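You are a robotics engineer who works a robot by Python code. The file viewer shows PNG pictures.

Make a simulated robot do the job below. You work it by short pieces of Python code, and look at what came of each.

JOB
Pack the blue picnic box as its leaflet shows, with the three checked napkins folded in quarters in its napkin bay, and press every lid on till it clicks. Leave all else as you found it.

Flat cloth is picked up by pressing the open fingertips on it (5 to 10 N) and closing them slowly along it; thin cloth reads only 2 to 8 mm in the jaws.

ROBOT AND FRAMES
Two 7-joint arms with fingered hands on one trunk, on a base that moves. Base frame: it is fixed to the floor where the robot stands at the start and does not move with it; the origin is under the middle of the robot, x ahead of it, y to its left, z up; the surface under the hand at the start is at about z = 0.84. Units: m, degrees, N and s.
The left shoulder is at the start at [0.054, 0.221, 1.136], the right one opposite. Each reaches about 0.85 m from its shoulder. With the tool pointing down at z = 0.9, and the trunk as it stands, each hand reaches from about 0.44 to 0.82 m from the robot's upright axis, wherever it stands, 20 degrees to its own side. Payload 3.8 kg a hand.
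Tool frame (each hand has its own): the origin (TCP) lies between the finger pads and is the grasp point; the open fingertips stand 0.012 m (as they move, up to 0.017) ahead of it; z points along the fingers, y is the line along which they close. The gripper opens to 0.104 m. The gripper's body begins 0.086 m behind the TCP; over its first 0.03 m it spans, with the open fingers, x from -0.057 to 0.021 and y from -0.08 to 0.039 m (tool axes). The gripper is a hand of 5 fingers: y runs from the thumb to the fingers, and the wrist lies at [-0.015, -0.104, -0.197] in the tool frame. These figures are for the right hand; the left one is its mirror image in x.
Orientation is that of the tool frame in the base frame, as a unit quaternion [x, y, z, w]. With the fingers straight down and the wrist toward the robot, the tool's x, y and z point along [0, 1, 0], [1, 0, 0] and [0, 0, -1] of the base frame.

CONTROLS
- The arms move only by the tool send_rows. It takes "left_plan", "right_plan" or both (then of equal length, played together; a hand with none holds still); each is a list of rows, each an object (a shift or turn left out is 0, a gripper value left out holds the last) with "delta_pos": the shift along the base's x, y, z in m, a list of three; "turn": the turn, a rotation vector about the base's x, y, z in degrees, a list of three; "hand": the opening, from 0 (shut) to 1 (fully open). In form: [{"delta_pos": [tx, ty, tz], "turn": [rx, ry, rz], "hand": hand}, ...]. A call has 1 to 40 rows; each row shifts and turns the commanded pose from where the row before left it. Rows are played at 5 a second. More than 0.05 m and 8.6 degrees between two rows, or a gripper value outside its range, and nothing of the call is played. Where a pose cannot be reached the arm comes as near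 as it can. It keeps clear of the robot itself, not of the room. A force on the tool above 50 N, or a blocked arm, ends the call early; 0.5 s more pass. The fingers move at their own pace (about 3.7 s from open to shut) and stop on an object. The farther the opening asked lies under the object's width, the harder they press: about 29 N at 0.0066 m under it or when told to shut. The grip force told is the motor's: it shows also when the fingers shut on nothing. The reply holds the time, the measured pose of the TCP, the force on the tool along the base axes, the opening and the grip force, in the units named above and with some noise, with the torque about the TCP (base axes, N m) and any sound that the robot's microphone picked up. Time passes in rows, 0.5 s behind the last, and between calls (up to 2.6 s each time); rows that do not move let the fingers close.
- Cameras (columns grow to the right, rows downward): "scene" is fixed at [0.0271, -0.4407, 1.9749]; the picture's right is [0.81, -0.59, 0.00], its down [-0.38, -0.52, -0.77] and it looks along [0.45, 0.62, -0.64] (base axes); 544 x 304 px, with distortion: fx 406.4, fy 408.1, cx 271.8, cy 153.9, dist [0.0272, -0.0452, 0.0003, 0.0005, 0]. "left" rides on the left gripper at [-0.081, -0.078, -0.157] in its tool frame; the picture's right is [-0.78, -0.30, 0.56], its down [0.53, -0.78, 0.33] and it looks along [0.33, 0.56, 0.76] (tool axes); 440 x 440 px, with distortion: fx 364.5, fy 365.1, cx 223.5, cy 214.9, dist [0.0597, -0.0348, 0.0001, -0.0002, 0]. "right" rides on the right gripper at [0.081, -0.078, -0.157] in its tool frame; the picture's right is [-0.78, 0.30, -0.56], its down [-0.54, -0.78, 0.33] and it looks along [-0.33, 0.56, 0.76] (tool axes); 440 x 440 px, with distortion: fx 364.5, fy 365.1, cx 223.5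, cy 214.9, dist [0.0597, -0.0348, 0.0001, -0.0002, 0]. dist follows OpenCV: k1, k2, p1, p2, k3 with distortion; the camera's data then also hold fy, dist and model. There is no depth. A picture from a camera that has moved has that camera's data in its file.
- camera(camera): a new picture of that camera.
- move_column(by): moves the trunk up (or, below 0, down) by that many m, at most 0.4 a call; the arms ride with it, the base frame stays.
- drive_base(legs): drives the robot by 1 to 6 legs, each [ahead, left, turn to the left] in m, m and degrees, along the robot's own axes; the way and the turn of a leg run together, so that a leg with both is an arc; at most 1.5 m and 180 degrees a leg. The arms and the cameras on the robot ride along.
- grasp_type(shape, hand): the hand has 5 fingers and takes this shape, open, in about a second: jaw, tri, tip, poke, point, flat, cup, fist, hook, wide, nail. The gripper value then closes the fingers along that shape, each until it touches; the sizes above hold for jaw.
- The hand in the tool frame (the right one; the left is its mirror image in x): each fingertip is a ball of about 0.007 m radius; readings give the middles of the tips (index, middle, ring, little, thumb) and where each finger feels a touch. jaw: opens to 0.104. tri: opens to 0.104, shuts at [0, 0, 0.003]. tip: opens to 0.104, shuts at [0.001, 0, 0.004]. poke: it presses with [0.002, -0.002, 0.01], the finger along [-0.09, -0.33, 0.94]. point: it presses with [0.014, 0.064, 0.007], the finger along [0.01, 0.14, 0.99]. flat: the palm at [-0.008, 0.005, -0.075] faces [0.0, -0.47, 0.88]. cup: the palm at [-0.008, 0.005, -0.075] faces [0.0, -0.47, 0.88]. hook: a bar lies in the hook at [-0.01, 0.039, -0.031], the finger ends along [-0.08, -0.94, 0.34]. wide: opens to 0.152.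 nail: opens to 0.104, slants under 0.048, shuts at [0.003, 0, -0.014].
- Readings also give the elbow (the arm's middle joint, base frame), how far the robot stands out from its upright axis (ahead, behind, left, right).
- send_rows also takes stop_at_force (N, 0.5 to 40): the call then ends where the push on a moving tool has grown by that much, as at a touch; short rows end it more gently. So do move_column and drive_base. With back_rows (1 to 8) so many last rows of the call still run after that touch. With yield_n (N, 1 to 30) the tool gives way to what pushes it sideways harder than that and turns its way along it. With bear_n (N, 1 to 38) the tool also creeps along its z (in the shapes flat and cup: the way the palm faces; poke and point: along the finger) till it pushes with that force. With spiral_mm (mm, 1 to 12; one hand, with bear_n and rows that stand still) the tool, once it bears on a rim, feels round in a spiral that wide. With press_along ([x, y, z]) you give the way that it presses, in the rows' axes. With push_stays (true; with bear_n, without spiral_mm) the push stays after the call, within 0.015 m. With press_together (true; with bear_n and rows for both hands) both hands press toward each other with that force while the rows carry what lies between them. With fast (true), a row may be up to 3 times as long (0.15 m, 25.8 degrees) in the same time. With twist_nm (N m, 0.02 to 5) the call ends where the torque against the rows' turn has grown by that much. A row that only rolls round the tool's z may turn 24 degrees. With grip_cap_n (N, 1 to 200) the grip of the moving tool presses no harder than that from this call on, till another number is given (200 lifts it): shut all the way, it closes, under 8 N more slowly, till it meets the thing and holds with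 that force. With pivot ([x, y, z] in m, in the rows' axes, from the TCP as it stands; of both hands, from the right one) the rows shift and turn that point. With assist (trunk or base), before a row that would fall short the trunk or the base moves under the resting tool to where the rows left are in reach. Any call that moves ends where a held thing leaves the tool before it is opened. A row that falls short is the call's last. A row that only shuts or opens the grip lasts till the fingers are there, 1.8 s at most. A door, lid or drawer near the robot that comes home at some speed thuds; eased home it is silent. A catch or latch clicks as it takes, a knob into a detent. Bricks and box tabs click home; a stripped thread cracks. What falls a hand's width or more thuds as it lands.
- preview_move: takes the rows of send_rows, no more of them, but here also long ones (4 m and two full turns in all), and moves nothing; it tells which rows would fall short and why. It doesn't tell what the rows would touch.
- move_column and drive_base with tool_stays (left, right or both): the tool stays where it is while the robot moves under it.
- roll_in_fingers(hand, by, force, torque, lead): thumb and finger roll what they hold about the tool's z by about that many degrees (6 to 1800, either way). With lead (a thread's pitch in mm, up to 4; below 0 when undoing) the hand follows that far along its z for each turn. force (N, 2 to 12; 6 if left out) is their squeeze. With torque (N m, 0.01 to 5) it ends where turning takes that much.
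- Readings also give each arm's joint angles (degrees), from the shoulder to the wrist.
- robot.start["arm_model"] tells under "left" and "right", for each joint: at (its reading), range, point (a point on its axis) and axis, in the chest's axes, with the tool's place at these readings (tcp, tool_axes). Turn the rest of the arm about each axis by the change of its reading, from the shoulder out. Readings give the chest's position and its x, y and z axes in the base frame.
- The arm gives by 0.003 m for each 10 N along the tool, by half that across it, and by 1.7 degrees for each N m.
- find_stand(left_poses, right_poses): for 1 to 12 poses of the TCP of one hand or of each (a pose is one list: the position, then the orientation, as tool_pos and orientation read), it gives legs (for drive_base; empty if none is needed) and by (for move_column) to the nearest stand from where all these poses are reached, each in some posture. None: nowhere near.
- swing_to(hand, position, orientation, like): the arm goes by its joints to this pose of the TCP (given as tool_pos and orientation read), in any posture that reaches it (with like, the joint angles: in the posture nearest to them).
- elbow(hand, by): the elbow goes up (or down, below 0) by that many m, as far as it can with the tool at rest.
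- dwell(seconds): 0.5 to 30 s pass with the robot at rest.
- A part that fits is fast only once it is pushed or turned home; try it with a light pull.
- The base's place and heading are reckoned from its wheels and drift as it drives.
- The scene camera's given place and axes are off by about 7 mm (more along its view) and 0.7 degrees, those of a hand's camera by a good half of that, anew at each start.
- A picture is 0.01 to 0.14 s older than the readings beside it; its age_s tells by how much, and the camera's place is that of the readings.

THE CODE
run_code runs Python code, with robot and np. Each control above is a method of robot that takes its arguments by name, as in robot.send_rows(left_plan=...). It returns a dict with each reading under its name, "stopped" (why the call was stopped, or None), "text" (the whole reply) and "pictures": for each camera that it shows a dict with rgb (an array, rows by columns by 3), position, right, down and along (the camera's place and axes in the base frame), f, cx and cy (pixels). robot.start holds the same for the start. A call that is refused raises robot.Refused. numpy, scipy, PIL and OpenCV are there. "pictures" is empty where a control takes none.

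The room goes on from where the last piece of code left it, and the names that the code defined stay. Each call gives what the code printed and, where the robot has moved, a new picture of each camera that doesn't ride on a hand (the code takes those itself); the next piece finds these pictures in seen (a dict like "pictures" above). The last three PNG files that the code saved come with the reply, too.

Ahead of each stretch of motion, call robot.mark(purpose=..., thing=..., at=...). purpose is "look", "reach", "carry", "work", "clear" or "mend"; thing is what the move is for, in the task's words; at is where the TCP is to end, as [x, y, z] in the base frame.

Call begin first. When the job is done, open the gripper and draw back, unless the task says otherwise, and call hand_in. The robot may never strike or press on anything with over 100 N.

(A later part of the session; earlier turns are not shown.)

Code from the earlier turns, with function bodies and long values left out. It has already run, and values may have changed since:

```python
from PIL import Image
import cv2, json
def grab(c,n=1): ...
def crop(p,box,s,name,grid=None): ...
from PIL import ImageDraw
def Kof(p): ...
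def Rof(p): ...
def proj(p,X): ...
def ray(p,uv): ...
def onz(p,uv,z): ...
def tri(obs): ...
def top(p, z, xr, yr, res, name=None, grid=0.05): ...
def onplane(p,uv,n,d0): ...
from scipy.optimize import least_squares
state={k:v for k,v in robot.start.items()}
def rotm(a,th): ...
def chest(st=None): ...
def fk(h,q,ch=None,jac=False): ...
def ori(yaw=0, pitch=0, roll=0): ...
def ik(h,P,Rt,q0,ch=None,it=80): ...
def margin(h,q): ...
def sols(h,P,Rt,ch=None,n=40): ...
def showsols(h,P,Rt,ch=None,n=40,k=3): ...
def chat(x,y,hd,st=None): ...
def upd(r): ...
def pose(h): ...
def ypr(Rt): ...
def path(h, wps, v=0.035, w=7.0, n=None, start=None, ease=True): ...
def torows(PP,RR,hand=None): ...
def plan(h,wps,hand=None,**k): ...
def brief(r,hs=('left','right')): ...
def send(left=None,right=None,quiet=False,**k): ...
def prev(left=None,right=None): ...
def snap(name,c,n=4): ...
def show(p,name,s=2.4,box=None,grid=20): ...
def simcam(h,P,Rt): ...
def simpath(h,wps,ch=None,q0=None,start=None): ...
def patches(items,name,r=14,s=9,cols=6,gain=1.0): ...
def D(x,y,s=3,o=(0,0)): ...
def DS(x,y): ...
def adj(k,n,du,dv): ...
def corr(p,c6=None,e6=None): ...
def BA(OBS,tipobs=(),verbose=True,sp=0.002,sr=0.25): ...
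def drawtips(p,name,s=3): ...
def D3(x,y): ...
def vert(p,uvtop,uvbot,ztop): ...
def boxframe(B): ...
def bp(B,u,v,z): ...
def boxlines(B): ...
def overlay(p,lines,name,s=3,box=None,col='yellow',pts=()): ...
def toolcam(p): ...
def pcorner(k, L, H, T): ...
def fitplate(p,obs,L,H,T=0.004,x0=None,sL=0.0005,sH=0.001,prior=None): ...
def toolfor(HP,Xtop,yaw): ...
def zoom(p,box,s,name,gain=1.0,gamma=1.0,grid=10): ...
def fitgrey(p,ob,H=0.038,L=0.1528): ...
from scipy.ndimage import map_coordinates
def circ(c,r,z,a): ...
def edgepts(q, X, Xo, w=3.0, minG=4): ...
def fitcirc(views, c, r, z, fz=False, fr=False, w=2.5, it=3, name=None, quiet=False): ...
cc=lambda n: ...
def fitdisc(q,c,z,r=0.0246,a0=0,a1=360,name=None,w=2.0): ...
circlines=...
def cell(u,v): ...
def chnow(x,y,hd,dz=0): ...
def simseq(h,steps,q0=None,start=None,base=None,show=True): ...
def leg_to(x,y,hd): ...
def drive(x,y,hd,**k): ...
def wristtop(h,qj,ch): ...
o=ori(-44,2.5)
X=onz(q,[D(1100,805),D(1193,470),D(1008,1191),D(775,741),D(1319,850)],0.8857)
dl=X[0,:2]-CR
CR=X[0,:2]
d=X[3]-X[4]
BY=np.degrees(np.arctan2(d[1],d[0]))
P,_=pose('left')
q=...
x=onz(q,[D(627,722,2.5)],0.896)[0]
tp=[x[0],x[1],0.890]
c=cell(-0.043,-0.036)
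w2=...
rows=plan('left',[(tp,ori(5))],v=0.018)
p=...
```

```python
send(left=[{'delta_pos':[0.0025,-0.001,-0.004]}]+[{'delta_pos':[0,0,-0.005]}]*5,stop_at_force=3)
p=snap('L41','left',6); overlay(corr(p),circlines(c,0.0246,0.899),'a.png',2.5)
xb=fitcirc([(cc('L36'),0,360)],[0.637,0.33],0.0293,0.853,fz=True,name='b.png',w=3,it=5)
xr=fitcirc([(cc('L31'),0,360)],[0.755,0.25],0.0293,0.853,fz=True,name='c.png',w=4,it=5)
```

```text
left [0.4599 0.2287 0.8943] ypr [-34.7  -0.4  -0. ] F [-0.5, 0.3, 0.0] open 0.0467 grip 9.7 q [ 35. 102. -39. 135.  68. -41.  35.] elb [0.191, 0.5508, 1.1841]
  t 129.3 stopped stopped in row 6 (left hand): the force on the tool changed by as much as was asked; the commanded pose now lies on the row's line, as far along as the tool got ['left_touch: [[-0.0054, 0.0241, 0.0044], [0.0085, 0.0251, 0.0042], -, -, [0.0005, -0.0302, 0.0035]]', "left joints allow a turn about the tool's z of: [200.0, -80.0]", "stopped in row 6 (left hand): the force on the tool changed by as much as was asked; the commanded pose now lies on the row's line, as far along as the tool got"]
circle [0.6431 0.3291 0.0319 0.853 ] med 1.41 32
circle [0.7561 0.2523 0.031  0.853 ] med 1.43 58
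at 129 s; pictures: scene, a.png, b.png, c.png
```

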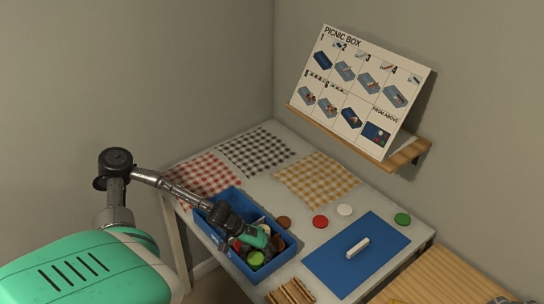

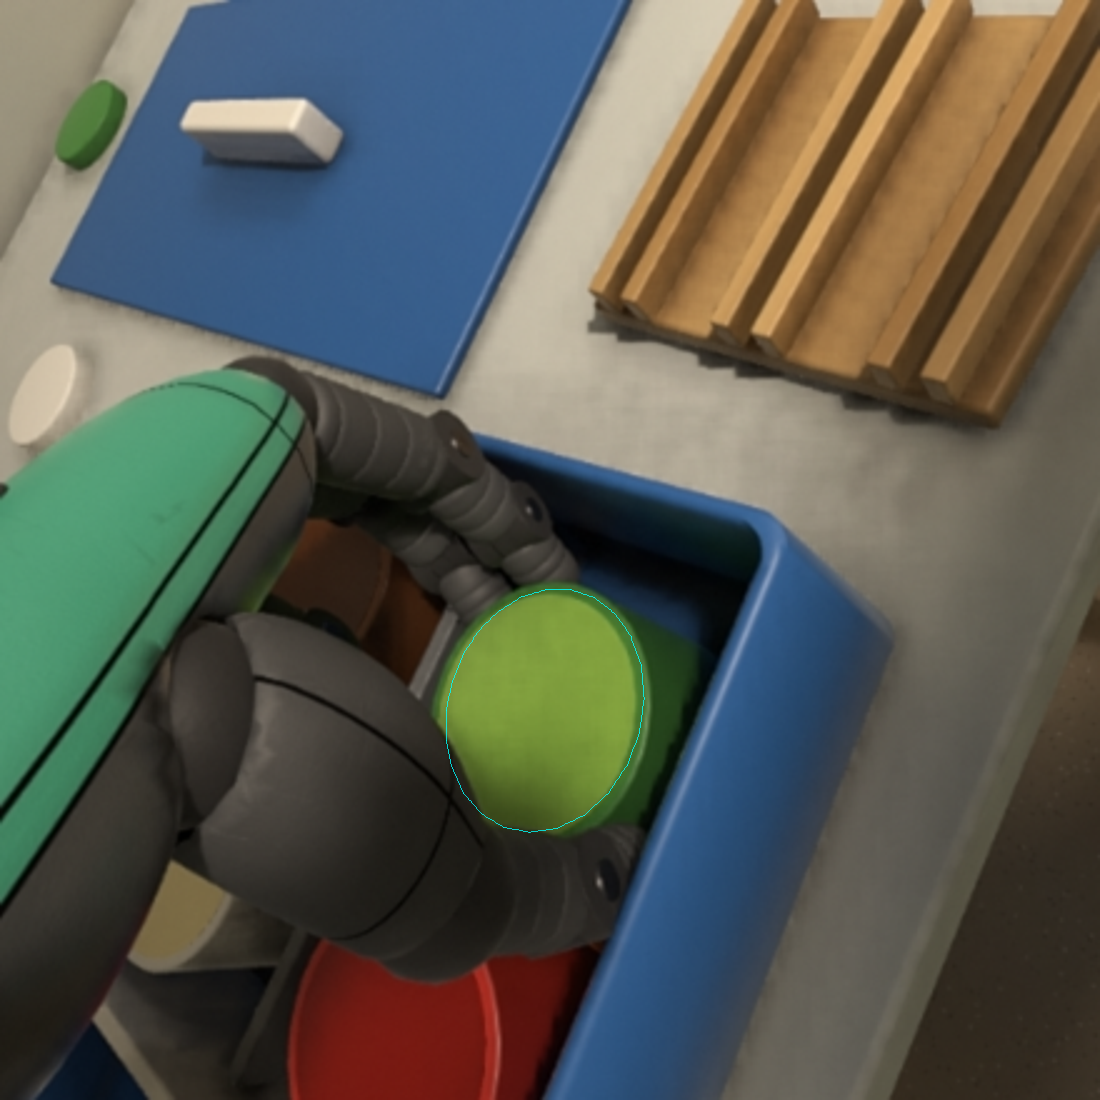

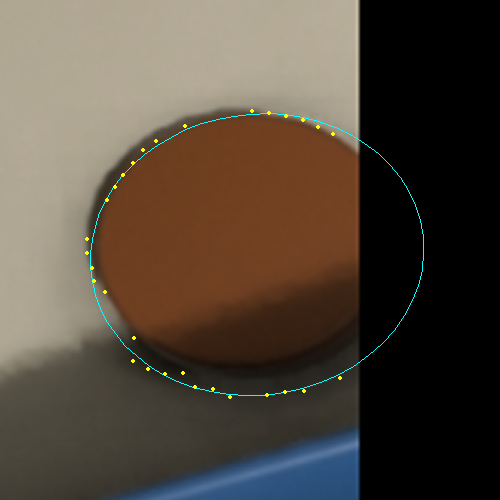

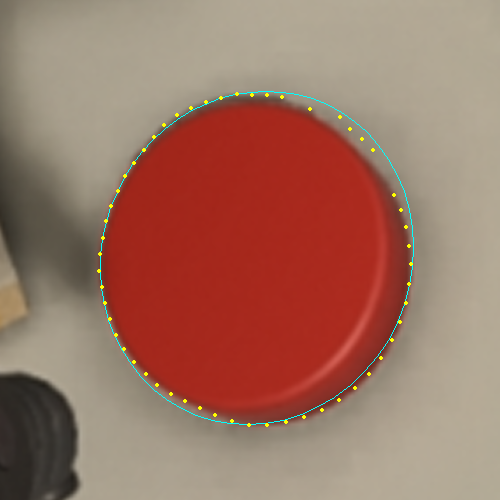

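```python
robot.mark(purpose='clear',thing='green pot',at=[0.46,0.229,0.935])
send(left=[{'hand':0.56},{'delta_pos':[0,0,0.01]},{'delta_pos':[0,0,0.03]}],quiet=True); print(pose('left')[0],state['left_opening'])
tp=[0.647,0.334,0.885]
robot.mark(purpose='reach',thing='brown lid',at=tp)
rows=plan('left',[([0.49,0.245,0.95],ori(-39)),([0.63,0.325,0.95],ori(-60)),([0.647,0.334,0.92],ori(-64)),(tp,ori(-64))],hand=0.74)
def silh(q,c,r,zt,h,n=72):
    a=np.linspace(0,2*np.pi,n,endpoint=False); az=np.arctan2(q['position'][1]-c[1],q['position'][0]-c[0]); dist=np.hypot(q['position'][0]-c[0],q['position'][1]-c[1])
    near=np.cos(a-az)>r/max(dist,r)
    X=circ(c,r,zt,a); X[near,2]=zt-h; return X,near,a
IDX={'brown':lambda I:(I[...,0]-I[...,2])/(I.sum(-1)+30),'red':lambda I:(I[...,0]-I[...,1])/(I.sum(-1)+30),'green':lambda I:(I[...,1]-I[...,0])/(I.sum(-1)+30),'white':lambda I:I.sum(-1)/1500}
def fitcyl(q,c,r,zt,h,col,use=None,fr=True,fz=True,name=None,w=4,mask=None):
    I=IDX[col](q['rgb'].astype(float)); x=np.array([c[0],c[1],r,zt])
    for k in range(5):
        X,near,a=silh(q,x[:2],x[2],x[3],h); Xo=X+0.001*np.c_[np.cos(a),np.sin(a),0*a]
        uv=proj(q,X); t=proj(q,X+0.001*np.c_[-np.sin(a),np.cos(a),0*a])-uv; n=np.c_[t[:,1],-t[:,0]]; n/=np.linalg.norm(n,axis=1,keepdims=True); n*=np.sign(((proj(q,Xo)-uv)*n).sum(1))[:,None]
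        ww=w if k<2 else 2; s=np.arange(-ww,ww+.01,0.25); S=uv[:,None]+s[None,:,None]*n[:,None]
        pr=map_coordinates(I,[S[...,1],S[...,0]],order=3,mode='nearest'); g=-np.gradient(pr,0.25,axis=1); i=g.argmax(1)
        ok=(i>0)&(i<len(s)-1)&(g.max(1)>0.008)&(uv.min(1)>2)&(uv.max(1)<437)
        if use=='far': ok&=~near
        if use=='near': ok&=near
        e=S[np.arange(len(a)),i]
        if mask is not None: ok&=mask(e)
        e=e[ok]; nr=near[ok]
        def f(y):
            Y=np.where(nr[:,None],onz(q,e,y[3]-h),onz(q,e,y[3]))
            return np.r_[(np.linalg.norm(Y[:,:2]-y[:2],axis=1)-y[2])/0.0003,(y[2]-r)/(1e-6 if fr else 0.01),(y[3]-zt)/(1e-6 if fz else 0.01)]
        so=least_squares(f,x,loss='cauchy',x_scale=0.002); x=so.x
    print('cyl',x,'med',np.median(np.abs(so.fun)).round(2),ok.sum())
    if name:
        m=uv.mean(0); sc=330/(np.ptp(uv,axis=0).max()*0.8)
        im=Image.fromarray(cv2.warpAffine(np.clip(255*(q['rgb']/255.)**0.75,0,255).astype(np.uint8),np.array([[sc,0,330-sc*m[0]],[0,sc,330-sc*m[1]]]),(660,660),flags=cv2.INTER_CUBIC)); d=ImageDraw.Draw(im)
        for z in (x[3],x[3]-h): d.line([tuple(b) for b in (proj(q,circ(x[:2],x[2],z,np.linspace(0,2*np.pi,60)))-m)*sc+330],fill='cyan')
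        for b in (e-m)*sc+330: d.ellipse([b[0]-2,b[1]-2,b[0]+2,b[1]+2],fill='yellow')
        im.save(name)
    return x
if prev(left=rows):
    send(left=rows)
    p=snap('L42','left',8); q=corr(p)
    x=fitcyl(q,tp[:2],0.0295,0.853,0.011,'brown',fr=False,name='b.png',w=6)
    overlay(q,circlines(x[:2],x[2],0.853),'a.png',2.5)
    fitcyl(cc('L31'),[0.756,0.254],0.0295,0.853,0.011,'red',fr=False,name='c.png')
```

```text
[0.4596 0.2295 0.9344] 0.0592
every row is in reach
left [0.6479 0.3339 0.8843] ypr [-64.    0.1  -0. ] F [-0.3, 0.1, 0.2] open 0.077 grip 0.0 q [ 52.  62. -29.  68.  94. -75. -54.] elb [0.2902, 0.4759, 1.0471]
  t 133.9 stopped None ["left joints allow a turn about the tool's z of: [40.0, -200.0]"]
cyl [0.6463 0.3329 0.0287 0.853 ] med 0.73 64
cyl [0.7573 0.2543 0.0285 0.853 ] med 0.27 72
at 134 s; pictures: scene, b.png, a.png, c.png
```

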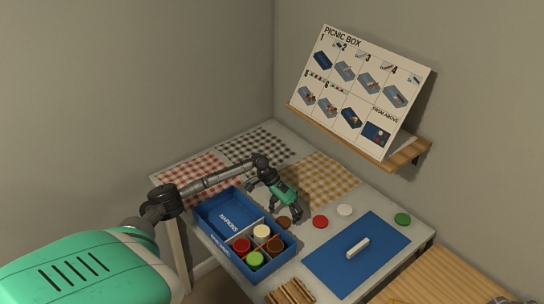

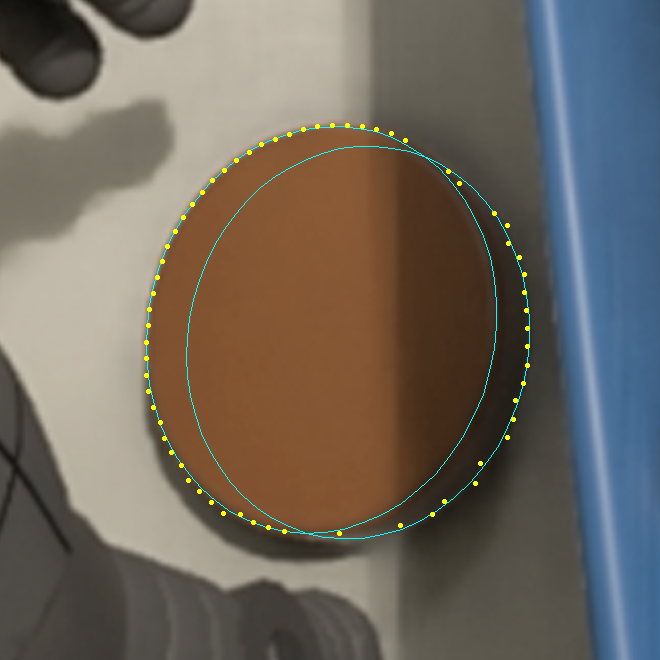

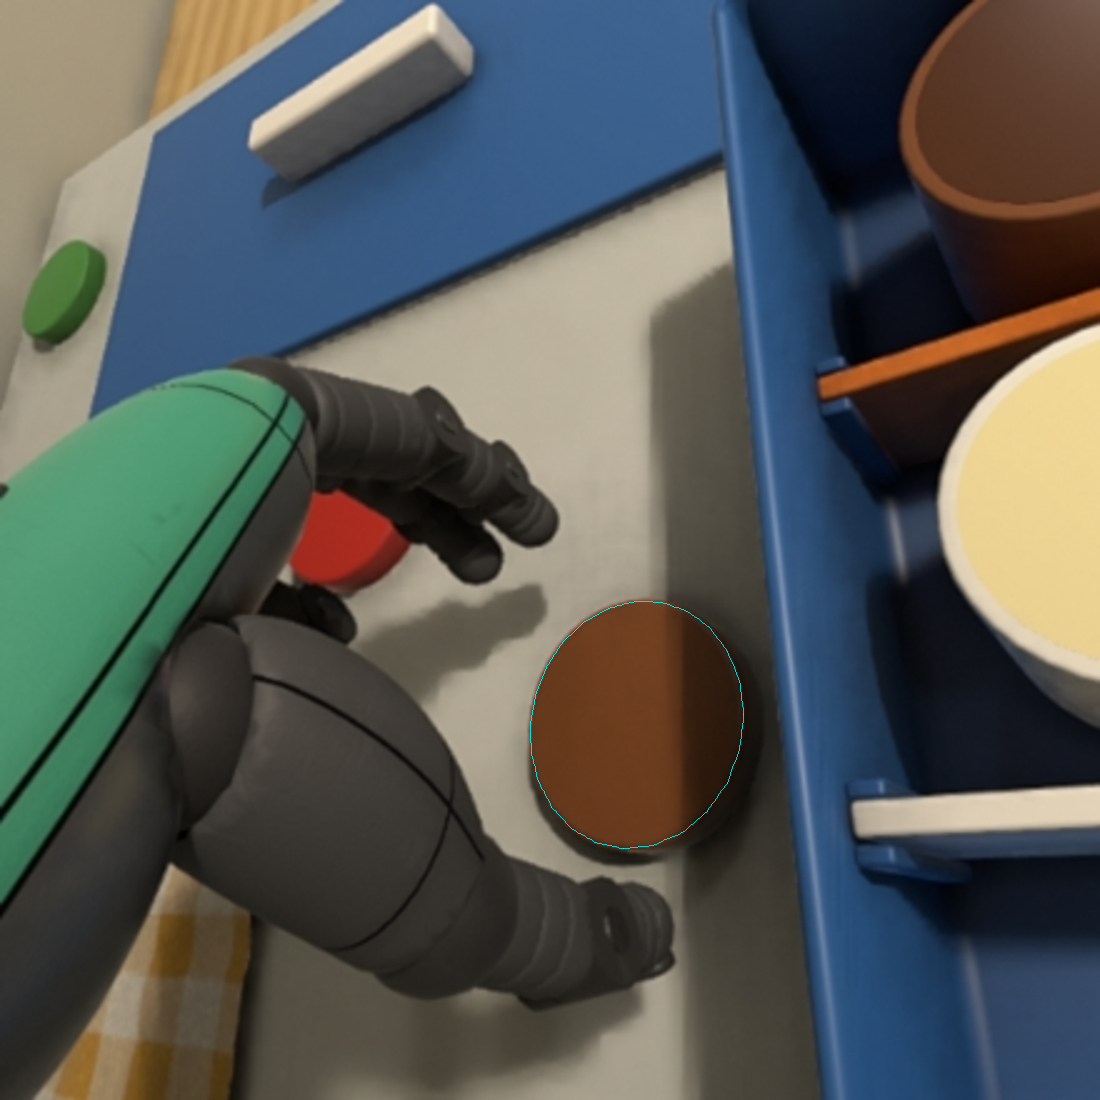

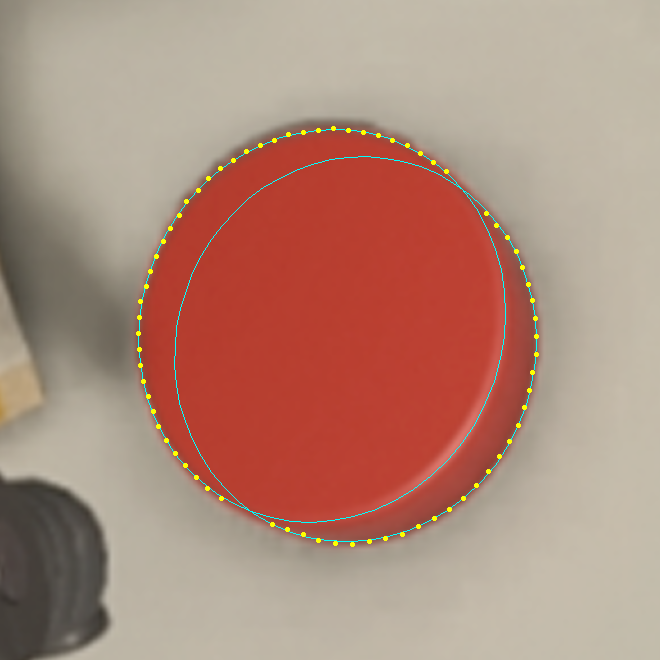

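```python
def lidgrab(x,name,o,z0=0.862):
    robot.mark(purpose='reach',thing=name,at=[float(x[0]),float(x[1]),0.854])
    send(left=plan('left',[([x[0],x[1],z0],o)],v=0.012,ease=False),quiet=True)
    r=send(left=[{'delta_pos':[0,0,-0.003]}]*5+[{'delta_pos':[0,0,0.0008]}],stop_at_force=2.5,back_rows=1)
    send(left=[{'hand':0.0}],grip_cap_n=10)
lidgrab(x,'brown lid',ori(-64))
p=snap('L43','left',6); zoom(p,(0,0,440,440),2.5,'a.png',1.1,0.7,20); print(state['left_fingertips'])
```

```text
left [0.6456 0.3324 0.8573] ypr [-63.9   0.1  -0. ] F [0.0, 0.2, 0.3] open 0.077 grip 0.0 q [ 49.  62. -29.  67.  94. -72. -55.] elb [0.287, 0.4759, 1.0391]
  t 136.3 stopped None ["left joints allow a turn about the tool's z of: [40.0, -190.0]", 'a touch in row 4; it went on from row 6']
left [0.6456 0.3325 0.8578] ypr [-63.9   0.1  -0. ] F [0.2, 0.0, 0.7] open 0.0512 grip 10.1 q [ 49.  62. -29.  67.  94. -72. -55.] elb [0.287, 0.4759, 1.0391]
  t 138.2 stopped None ['left_mean force: [0.05, 0.17, 0.42]', 'left_touch: [[-0.0074, 0.0282, 0.0054], [0.007, 0.0269, 0.0036], -, -, [-0.0016, -0.0285, 0.0039]]', 'right_mean force: [-0.59, -0.14, 0.03]', "left joints allow a turn about the tool's z of: [40.0, -190.0]"]
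[[-0.0096, 0.0314, 0.0036], [0.0075, 0.0308, 0.0028], [0.0248, -0.0068, -0.0617], [0.0355, -0.0078, -0.0671], [-0.0004, -0.0337, 0.0037]]
at 138 s; pictures: scene, a.png
```

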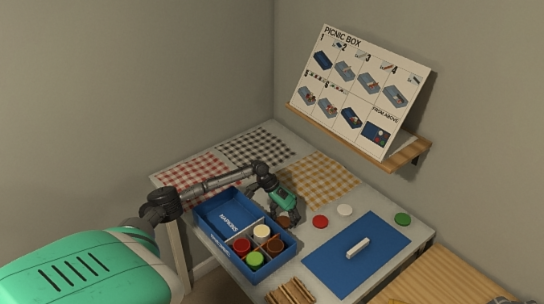

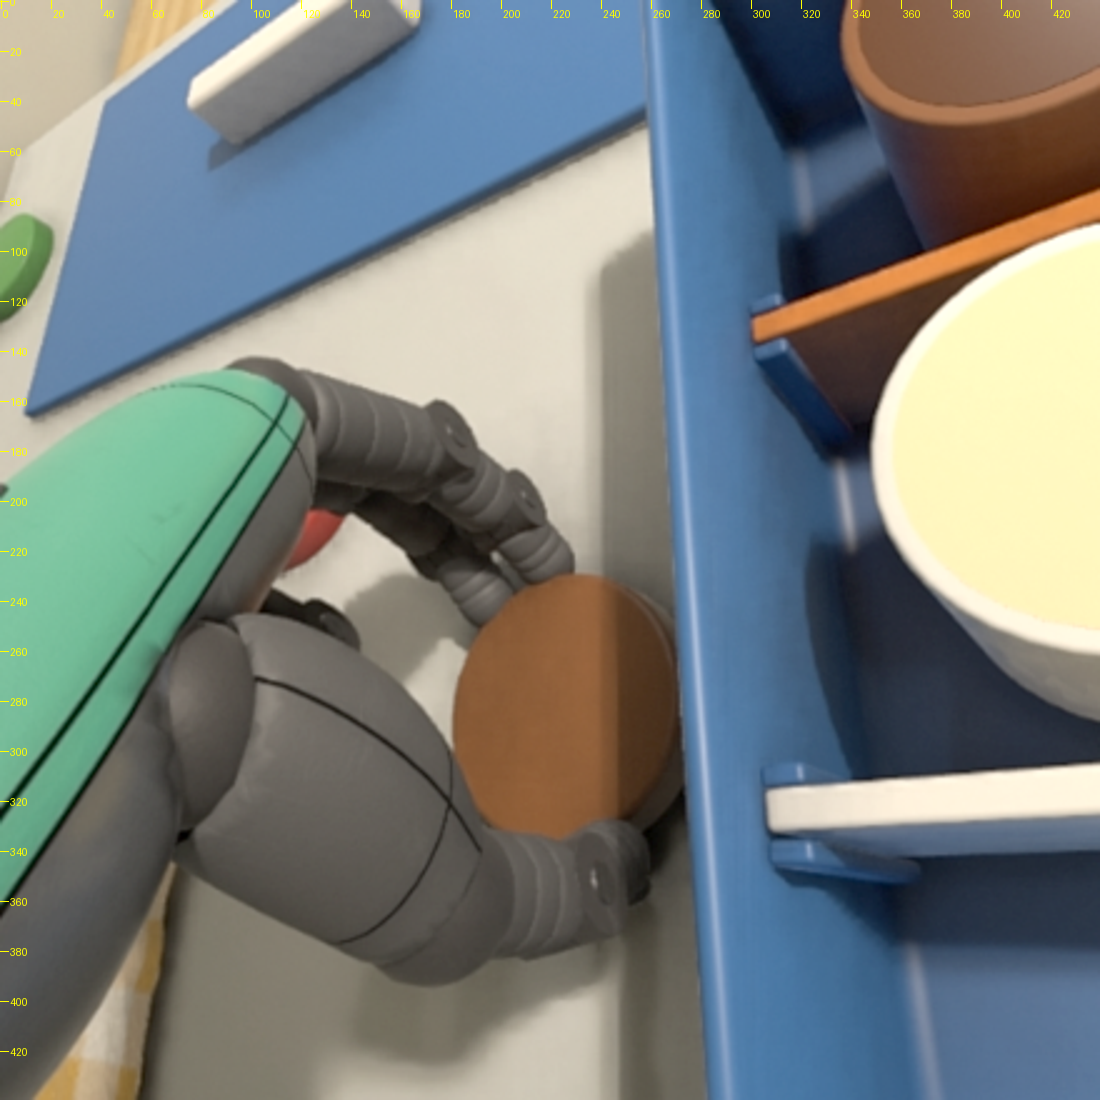

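```python
q=corr(p); Pt,Rt=p['tool']
notthumb=lambda e:(e[:,1]<325)&~((e[:,0]<200)&(e[:,1]>295))
xl=fitcyl(q,Pt[:2],0.0286,0.855,0.011,'brown',use='far',fz=False,name='b.png',mask=notthumb); print((np.r_[xl[:2],xl[3]]-Pt)@Rt)
xp=fitcirc([(cc('L37'),0,360),(cc('L38'),0,360)],cell(0.042,-0.0345),0.0246,0.899,name='c.png',w=1.5)
c=xp[:2]
o=ori(-38); tp=[c[0],c[1],0.928]
robot.mark(purpose='carry',thing='brown lid',at=[c[0],c[1],0.91])
rows=plan('left',[([Pt[0],Pt[1],0.875],ori(-64)),([Pt[0]-0.002,Pt[1]-0.003,0.925],ori(-62)),([0.615,0.305,0.948],ori(-54)),([c[0]+0.012,c[1]+0.01,0.945],ori(-40)),(tp,o)],v=0.022)
if prev(left=rows):
    send(left=rows)
    p=snap('L44','left',10); zoom(p,(100,150,380,400),4.5,'a.png',1.1,0.7,20)
```

```text
cyl [0.6483 0.3317 0.0286 0.8513] med 0.62 28
[0.0021 0.0019 0.0065]
circle [0.5387 0.24   0.0252 0.9019] med 0.57 71
every row is in reach
left [0.5386 0.2399 0.9285] ypr [-38.2  -0.4  -0.2] F [0.1, 0.2, -0.1] open 0.0512 grip 9.6 q [ 35.  86. -26. 117.  80. -55.  12.] elb [0.2261, 0.5402, 1.1189]
  t 141.1 stopped None ['left_touch: [[-0.0069, 0.0281, 0.0042], [0.0067, 0.0271, 0.0039], -, -, [-0.0012, -0.0291, 0.0049]]', "left joints allow a turn about the tool's z of: [180.0, -160.0]"]
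at 141 s; pictures: scene, b.png, c.png, a.png
```

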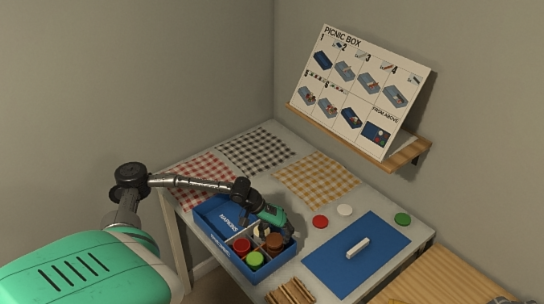

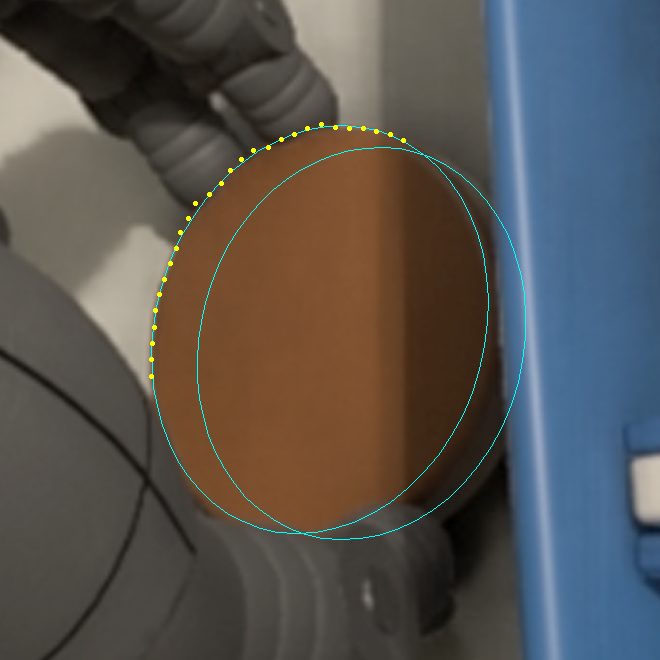

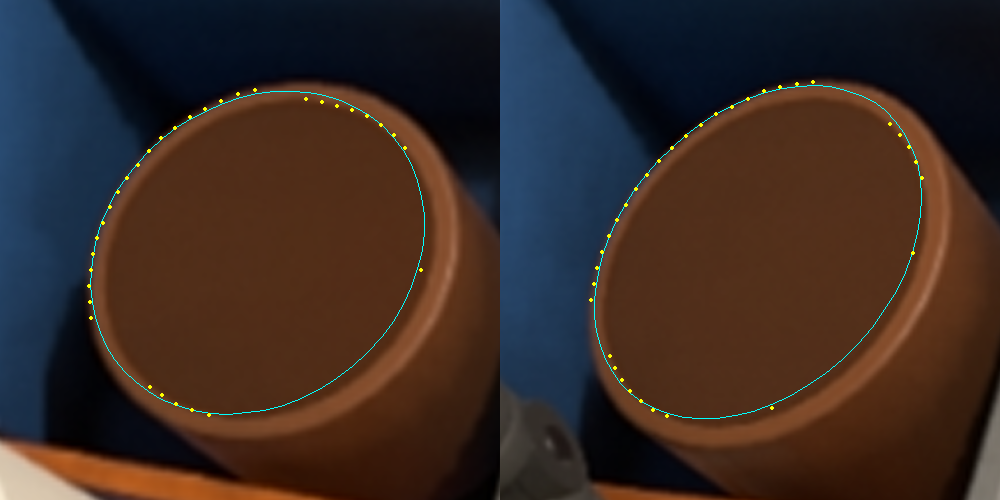

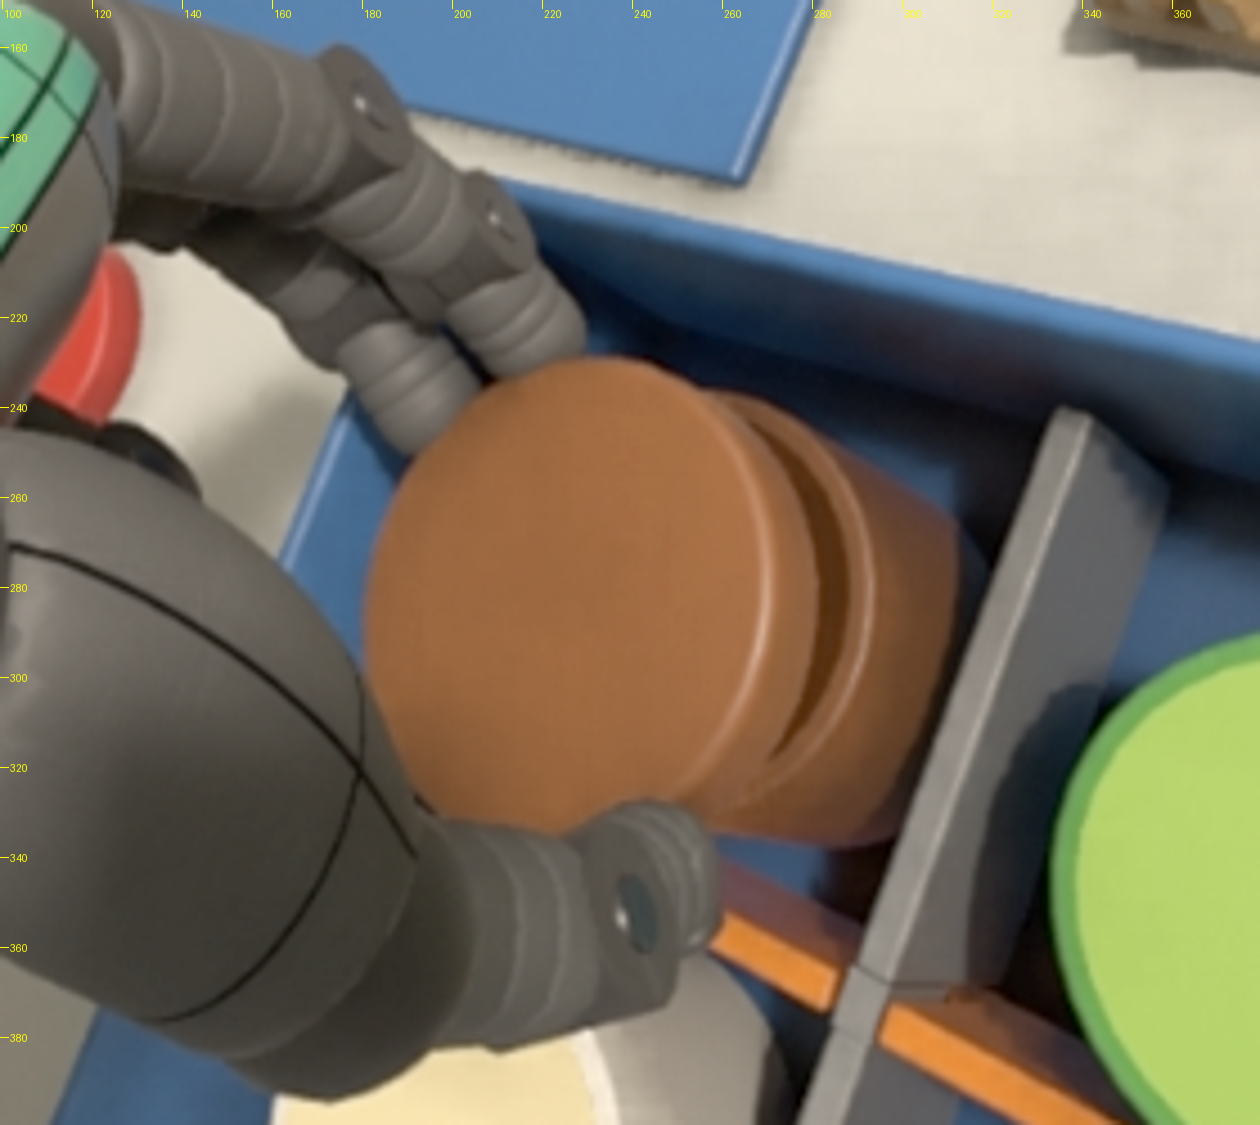

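```python
q=corr(p); Pt,Rt=p['tool']
def DZ(x,y): return D(x,y,4.5,(100,150))
def fit3(q,pts,r,z,c0):
    X=onz(q,pts,z); s=least_squares(lambda c:np.linalg.norm(X[:,:2]-c,axis=1)-r,np.array(c0[:2],float)); return s.x,np.abs(s.fun).max()
def arc(q,c,r,z,col,a0,a1,sign,w=2.5):
    # edge of a horizontal circle, angles from the direction toward the camera
    az=np.arctan2(q['position'][1]-c[1],q['position'][0]-c[0]); c=np.array(c[:2],float)
    I=q['rgb'].astype(float).sum(-1) if col=='lum' else IDX[col](q['rgb'].astype(float))
    for k in range(4):
        a=az+np.radians(np.linspace(a0,a1,40)); s=np.linspace(-1,1,41)*w*0.0005*(1 if k<2 else 0.6)
        G=np.array([proj(q,circ(c,r+d,z,a)) for d in s]); pr=map_coordinates(I,[G[...,1],G[...,0]],order=3); g=sign*np.gradient(pr,axis=0); i=g.argmax(0)
        ok=(i>0)&(i<40); e=G[i,np.arange(40)][ok]; X=onz(q,e,z)
        so=least_squares(lambda c:(np.linalg.norm(X[:,:2]-c,axis=1)-r)/0.0003,c,loss='cauchy',x_scale=0.002); c=so.x
    return c,np.median(np.abs(so.fun)).round(2),int(ok.sum())
for dz in (0,0.002,0.004):
    zt=Pt[2]-dz
    c1=fit3(q,[DZ(365,620),DZ(420,455),DZ(590,355),DZ(700,385),DZ(772,600),DZ(735,730)],0.0286,zt,Pt); c2=fit3(q,[DZ(820,600),DZ(800,490),DZ(800,705),DZ(770,755)],0.0286,zt-0.011,Pt)
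    print(dz,c1,(np.r_[c1[0],zt]-Pt)@Rt,c2)
for z in (0.899,0.901):
    print(z,fit3(q,[DZ(752,415),DZ(815,480),DZ(850,600),DZ(825,700),DZ(775,755)],0.0246,z,Pt),arc(q,c,0.0246,z,'lum',-5,75,1),'cross',onz(q,[DZ(862,1000)],z-0.0133))
```

```text
0 (array([0.5357, 0.2396]), np.float64(0.0006140639789949873)) [-0.002  -0.0021  0.    ] (array([0.5361, 0.2395]), np.float64(0.0002008532474035464))
0.002 (array([0.5372, 0.2395]), np.float64(0.0004859720076157911)) [-0.0012 -0.0009  0.002 ] (array([0.5371, 0.2396]), np.float64(0.00019213372858865874))
0.004 (array([0.5386, 0.2394]), np.float64(0.0007677130212599831)) [-0.0003  0.0003  0.004 ] (array([0.5381, 0.2396]), np.float64(0.0001832040494094897))
0.899 (array([0.5387, 0.2356]), np.float64(0.0008093679054181034)) (array([0.5386, 0.24  ]), np.float64(0.84), 22) cross [[0.5005 0.2685 0.8857]]
0.901 (array([0.5378, 0.2356]), np.float64(0.0007027431957339486)) (array([0.5398, 0.2386]), np.float64(0.54), 31) cross [[0.4997 0.2681 0.8877]]
at 141 s; pictures: none, as the robot has not moved
```

```python
print(onz(cc('L37'),[D(952,617)],0.899),onz(cc('L37'),[D(1100,805)],0.8857),onz(cc('L38'),[D(671,394,2.5)],0.899),onz(cc('L38'),[D(798,573,2.5)],0.8857))
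pp=dict(q); pp['rgb']=np.clip(255*(q['rgb']/255.)**0.7*1.1,0,255).astype(np.uint8)
def circl(c,r,z,col):
    X=circ(c,r,z,np.linspace(0,2*np.pi,61)); return [(X[i],X[i+1],col) for i in range(60)]
overlay(pp,circl([0.5387,0.2356],0.0246,0.899,'cyan')+circl([0.5387,0.2356],0.0272,0.899,'cyan')+circl([0.5387,0.2356],0.0272,0.847,'cyan')+circl([0.5372,0.2395],0.0286,0.9265,'yellow')+circl([0.5372,0.2395],0.0286,0.9155,'yellow'),'a.png',8,(170,215,330,380))
```

```text
[[0.536  0.2398 0.899 ]] [[0.4977 0.2694 0.8857]] [[0.5365 0.2402 0.899 ]] [[0.5012 0.2695 0.8857]]
at 141 s; pictures: a.png
```

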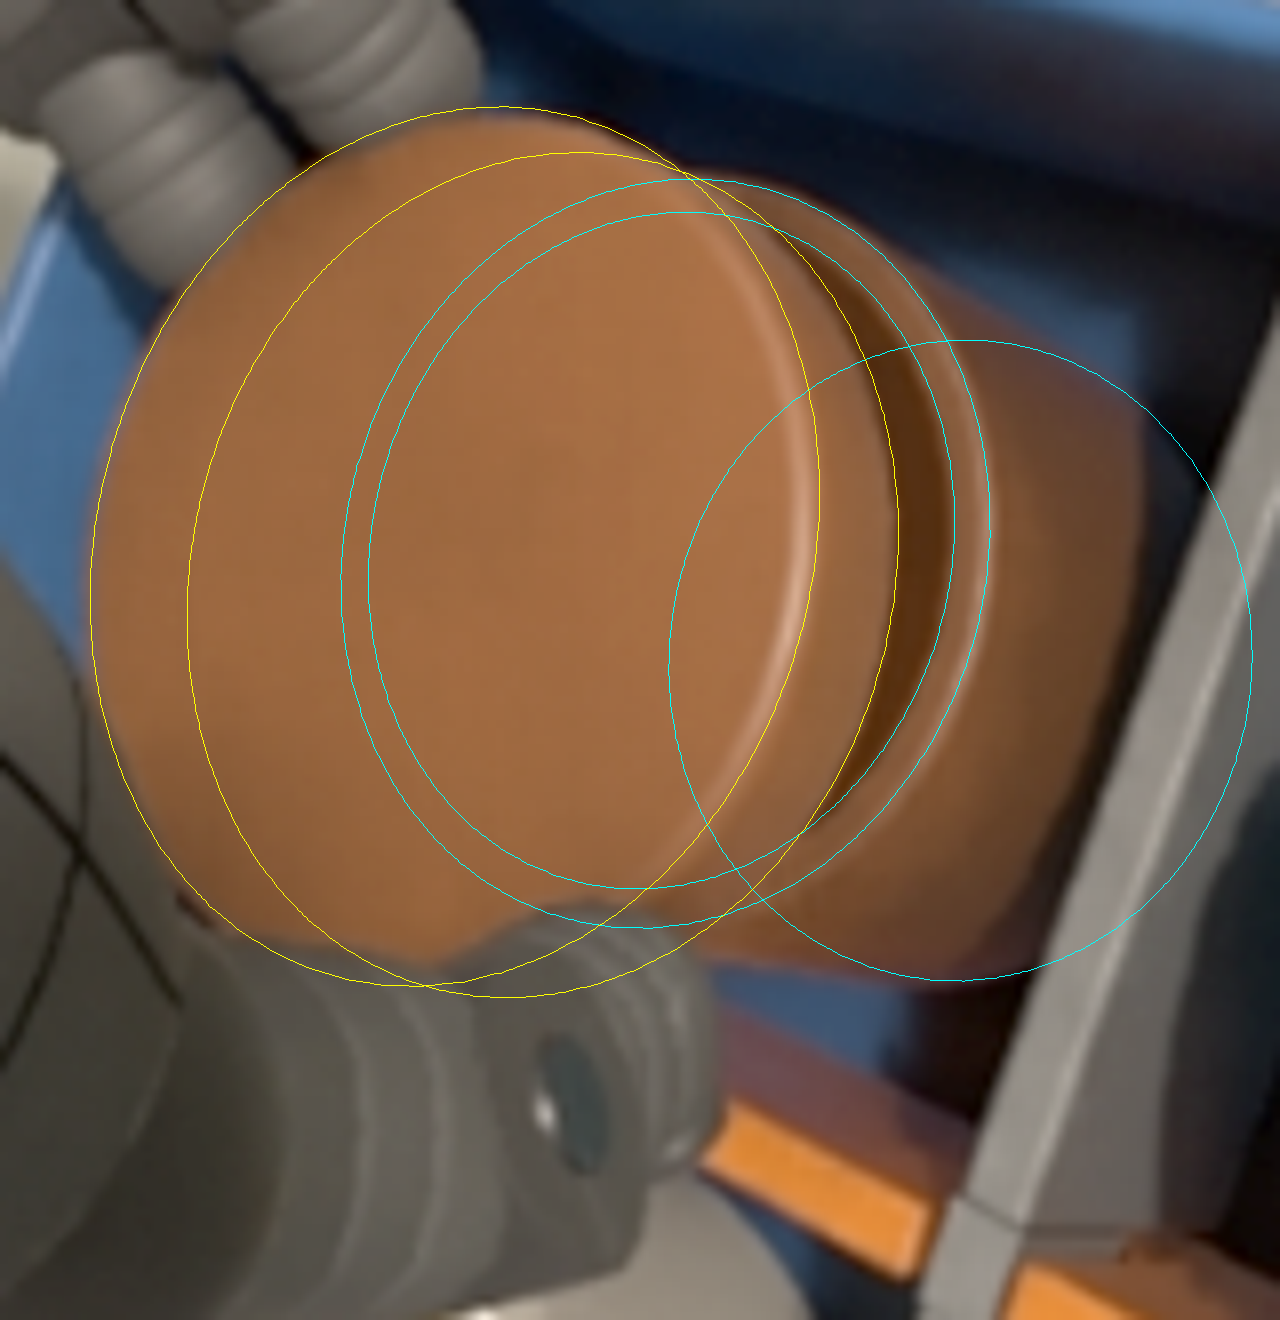

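```python
send(left=[{'delta_pos':[0.0008,-0.003,-0.004]},{'delta_pos':[0.0002,-0.001,-0.005]}],stop_at_force=3)
p=snap('L45','left',10); q=corr(p); Pt,Rt=p['tool']
LT=np.array([-0.0012,-0.0009,0.002]); Xl=Pt+Rt@LT
pp=dict(q); pp['rgb']=np.clip(255*(q['rgb']/255.)**0.7*1.1,0,255).astype(np.uint8)
overlay(pp,circl(Xl,0.0246,0.900,'cyan')+circl(Xl,0.0275,0.900,'cyan')+circl(Xl,0.0286,Xl[2]-0.011,'yellow'),'a.png',8,(170,215,330,380)); zoom(p,(170,215,330,380),8,'b.png',1.1,0.7)
```

```text
left [0.5404 0.2366 0.9191] ypr [-38.2  -0.4  -0.2] F [-0.1, 0.4, 0.3] open 0.0512 grip 10.2 q [ 35.  85. -27. 116.  78. -55.  12.] elb [0.2281, 0.538, 1.112]
  t 142.0 stopped None ['left_touch: [[-0.0065, 0.0288, 0.0049], [0.0074, 0.0277, 0.0041], -, -, [-0.0011, -0.0287, 0.0051]]', "left joints allow a turn about the tool's z of: [180.0, -160.0]"]
at 142 s; pictures: scene, a.png, b.png
```

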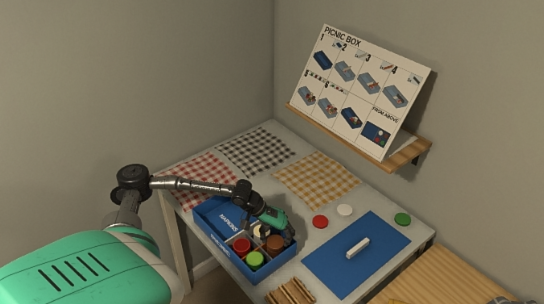

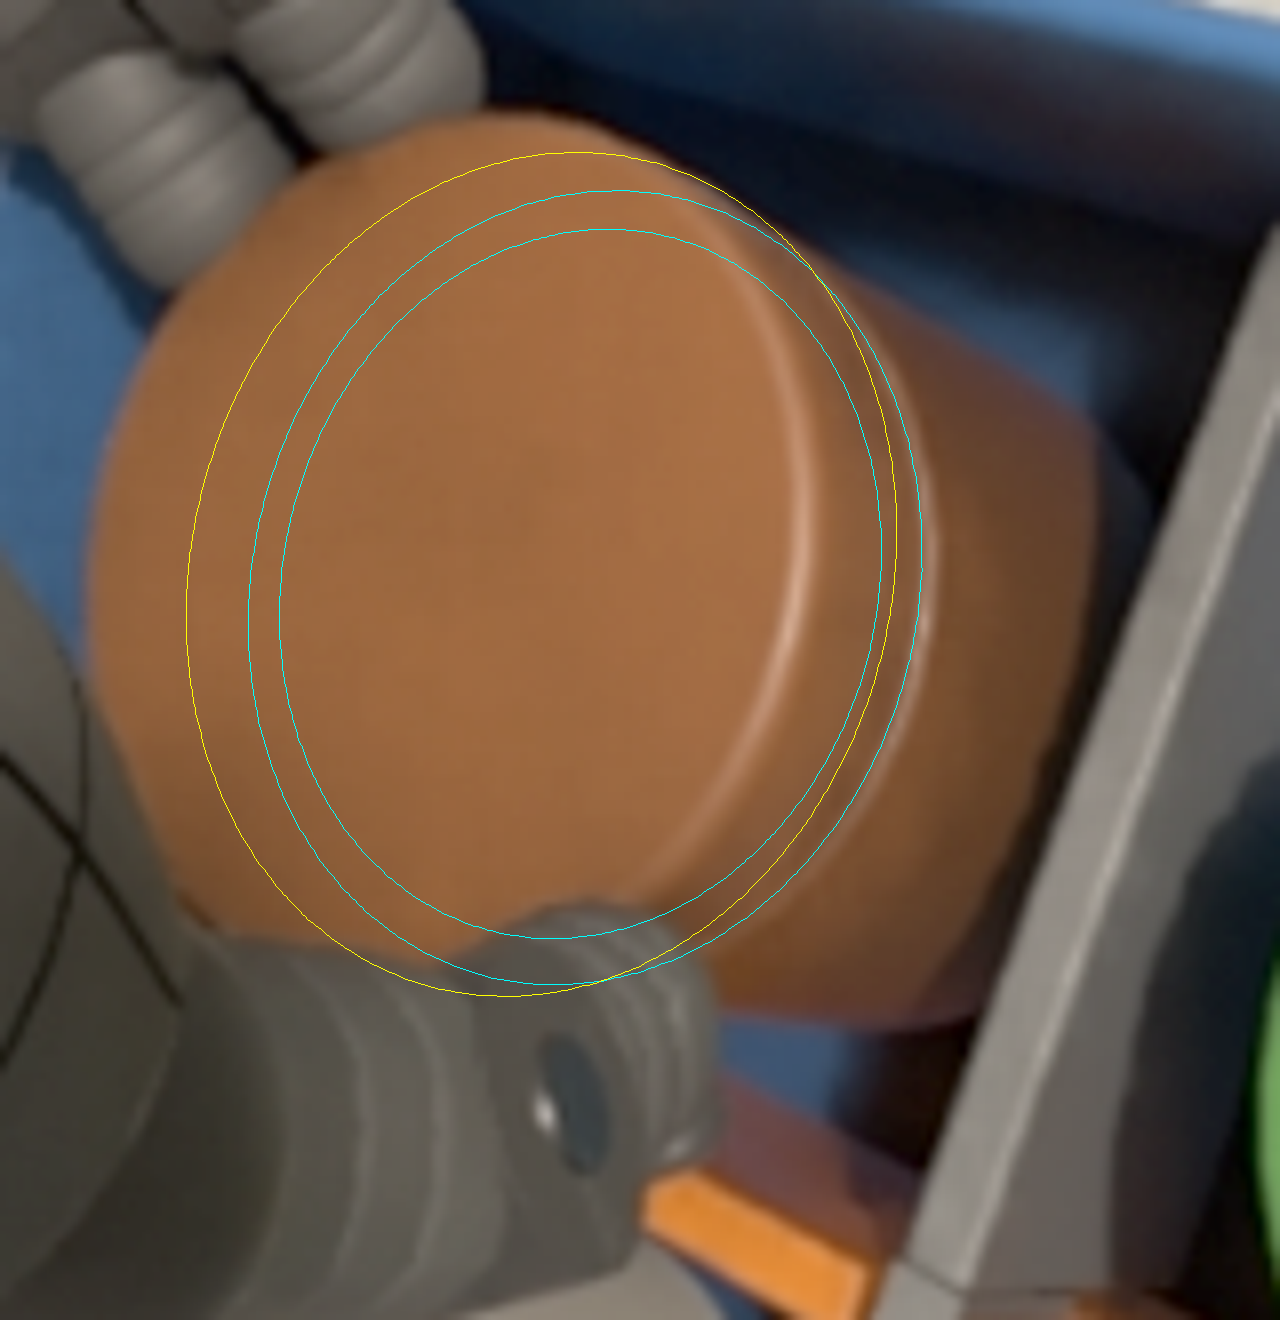

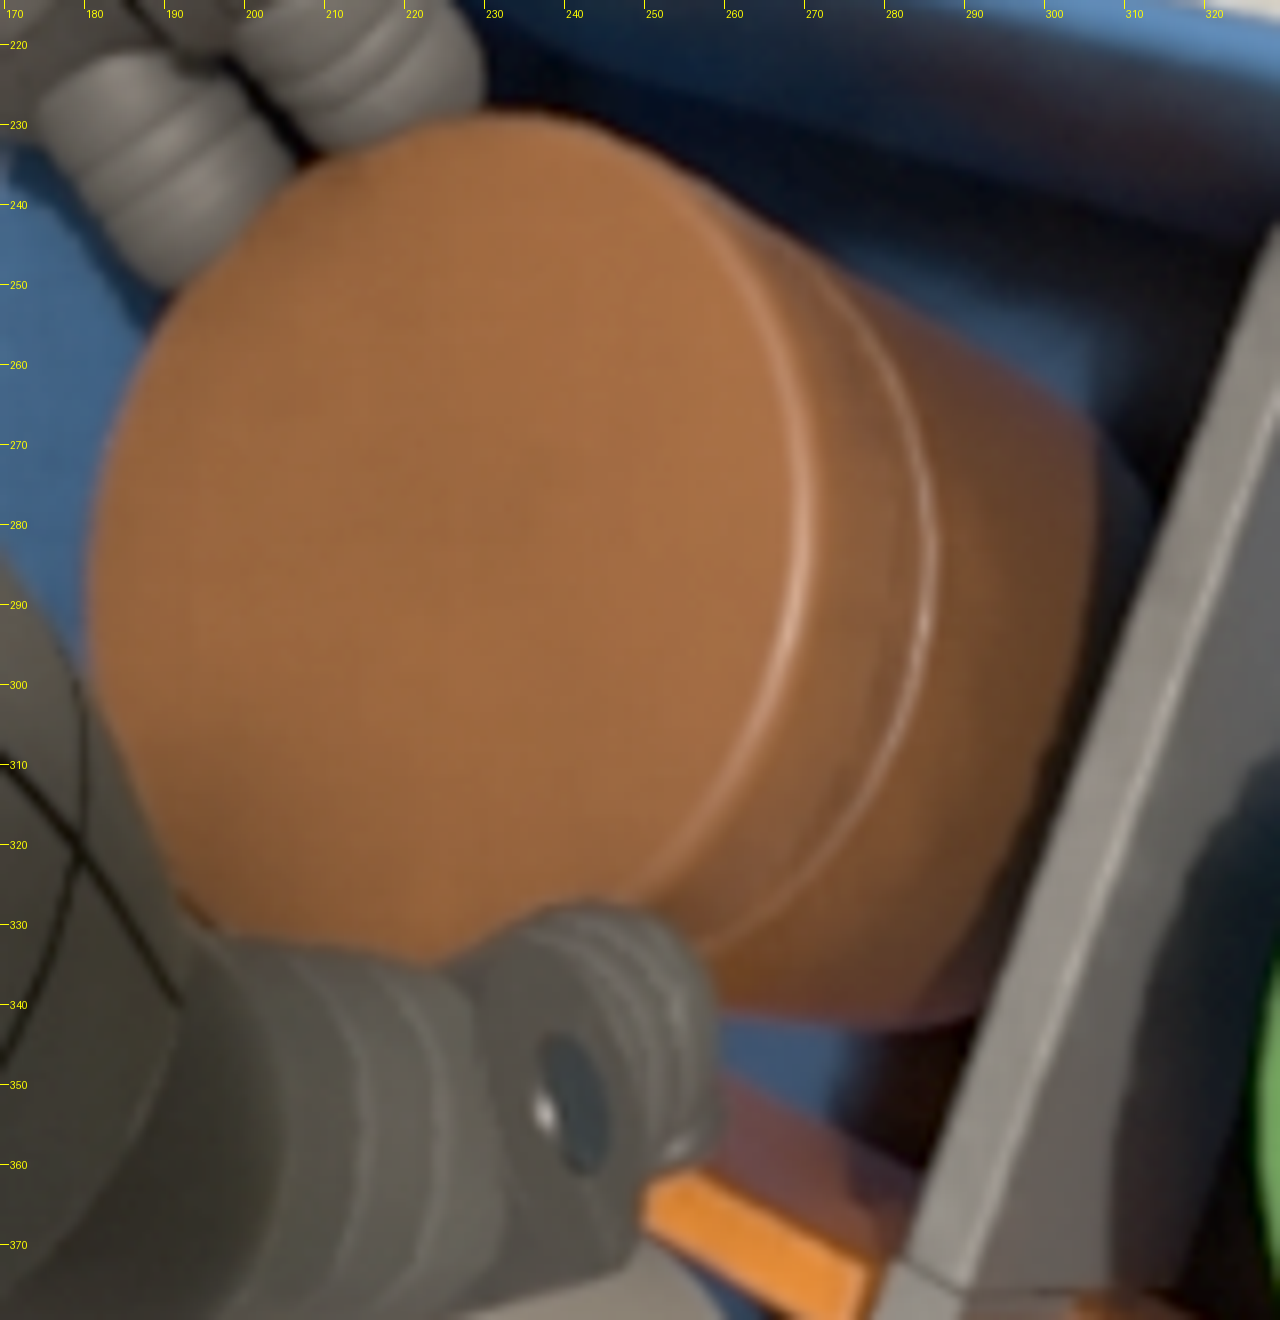

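```python
send(left=[{'delta_pos':[-0.001,-0.0003,-0.002]}]+[{'delta_pos':[0,0,-0.003]}]*6,stop_at_force=4)
p=snap('L46','left',10); zoom(p,(170,215,330,380),7,'b.png',1.1,0.7)
```

```text
left [0.5391 0.2355 0.9155] ypr [-38.2  -0.4  -0.2] F [0.6, -0.1, 2.0] open 0.05 grip 10.3 q [ 34.  85. -27. 117.  78. -55.  13.] elb [0.2279, 0.5383, 1.111]
  t 143.4 stopped stopped in row 4 (left hand): the force on the tool changed by as much as was asked; the commanded pose now lies on the row's line, as far along as the tool got ['left_touch: [[-0.007, 0.0266, 0.0038], [0.0081, 0.0265, 0.004], -, -, [0.0007, -0.0294, 0.0059]]', "left joints allow a turn about the tool's z of: [180.0, -150.0]", "stopped in row 4 (left hand): the force on the tool changed by as much as was asked; the commanded pose now lies on the row's line, as far along as the tool got"]
at 143 s; pictures: scene, b.png
```

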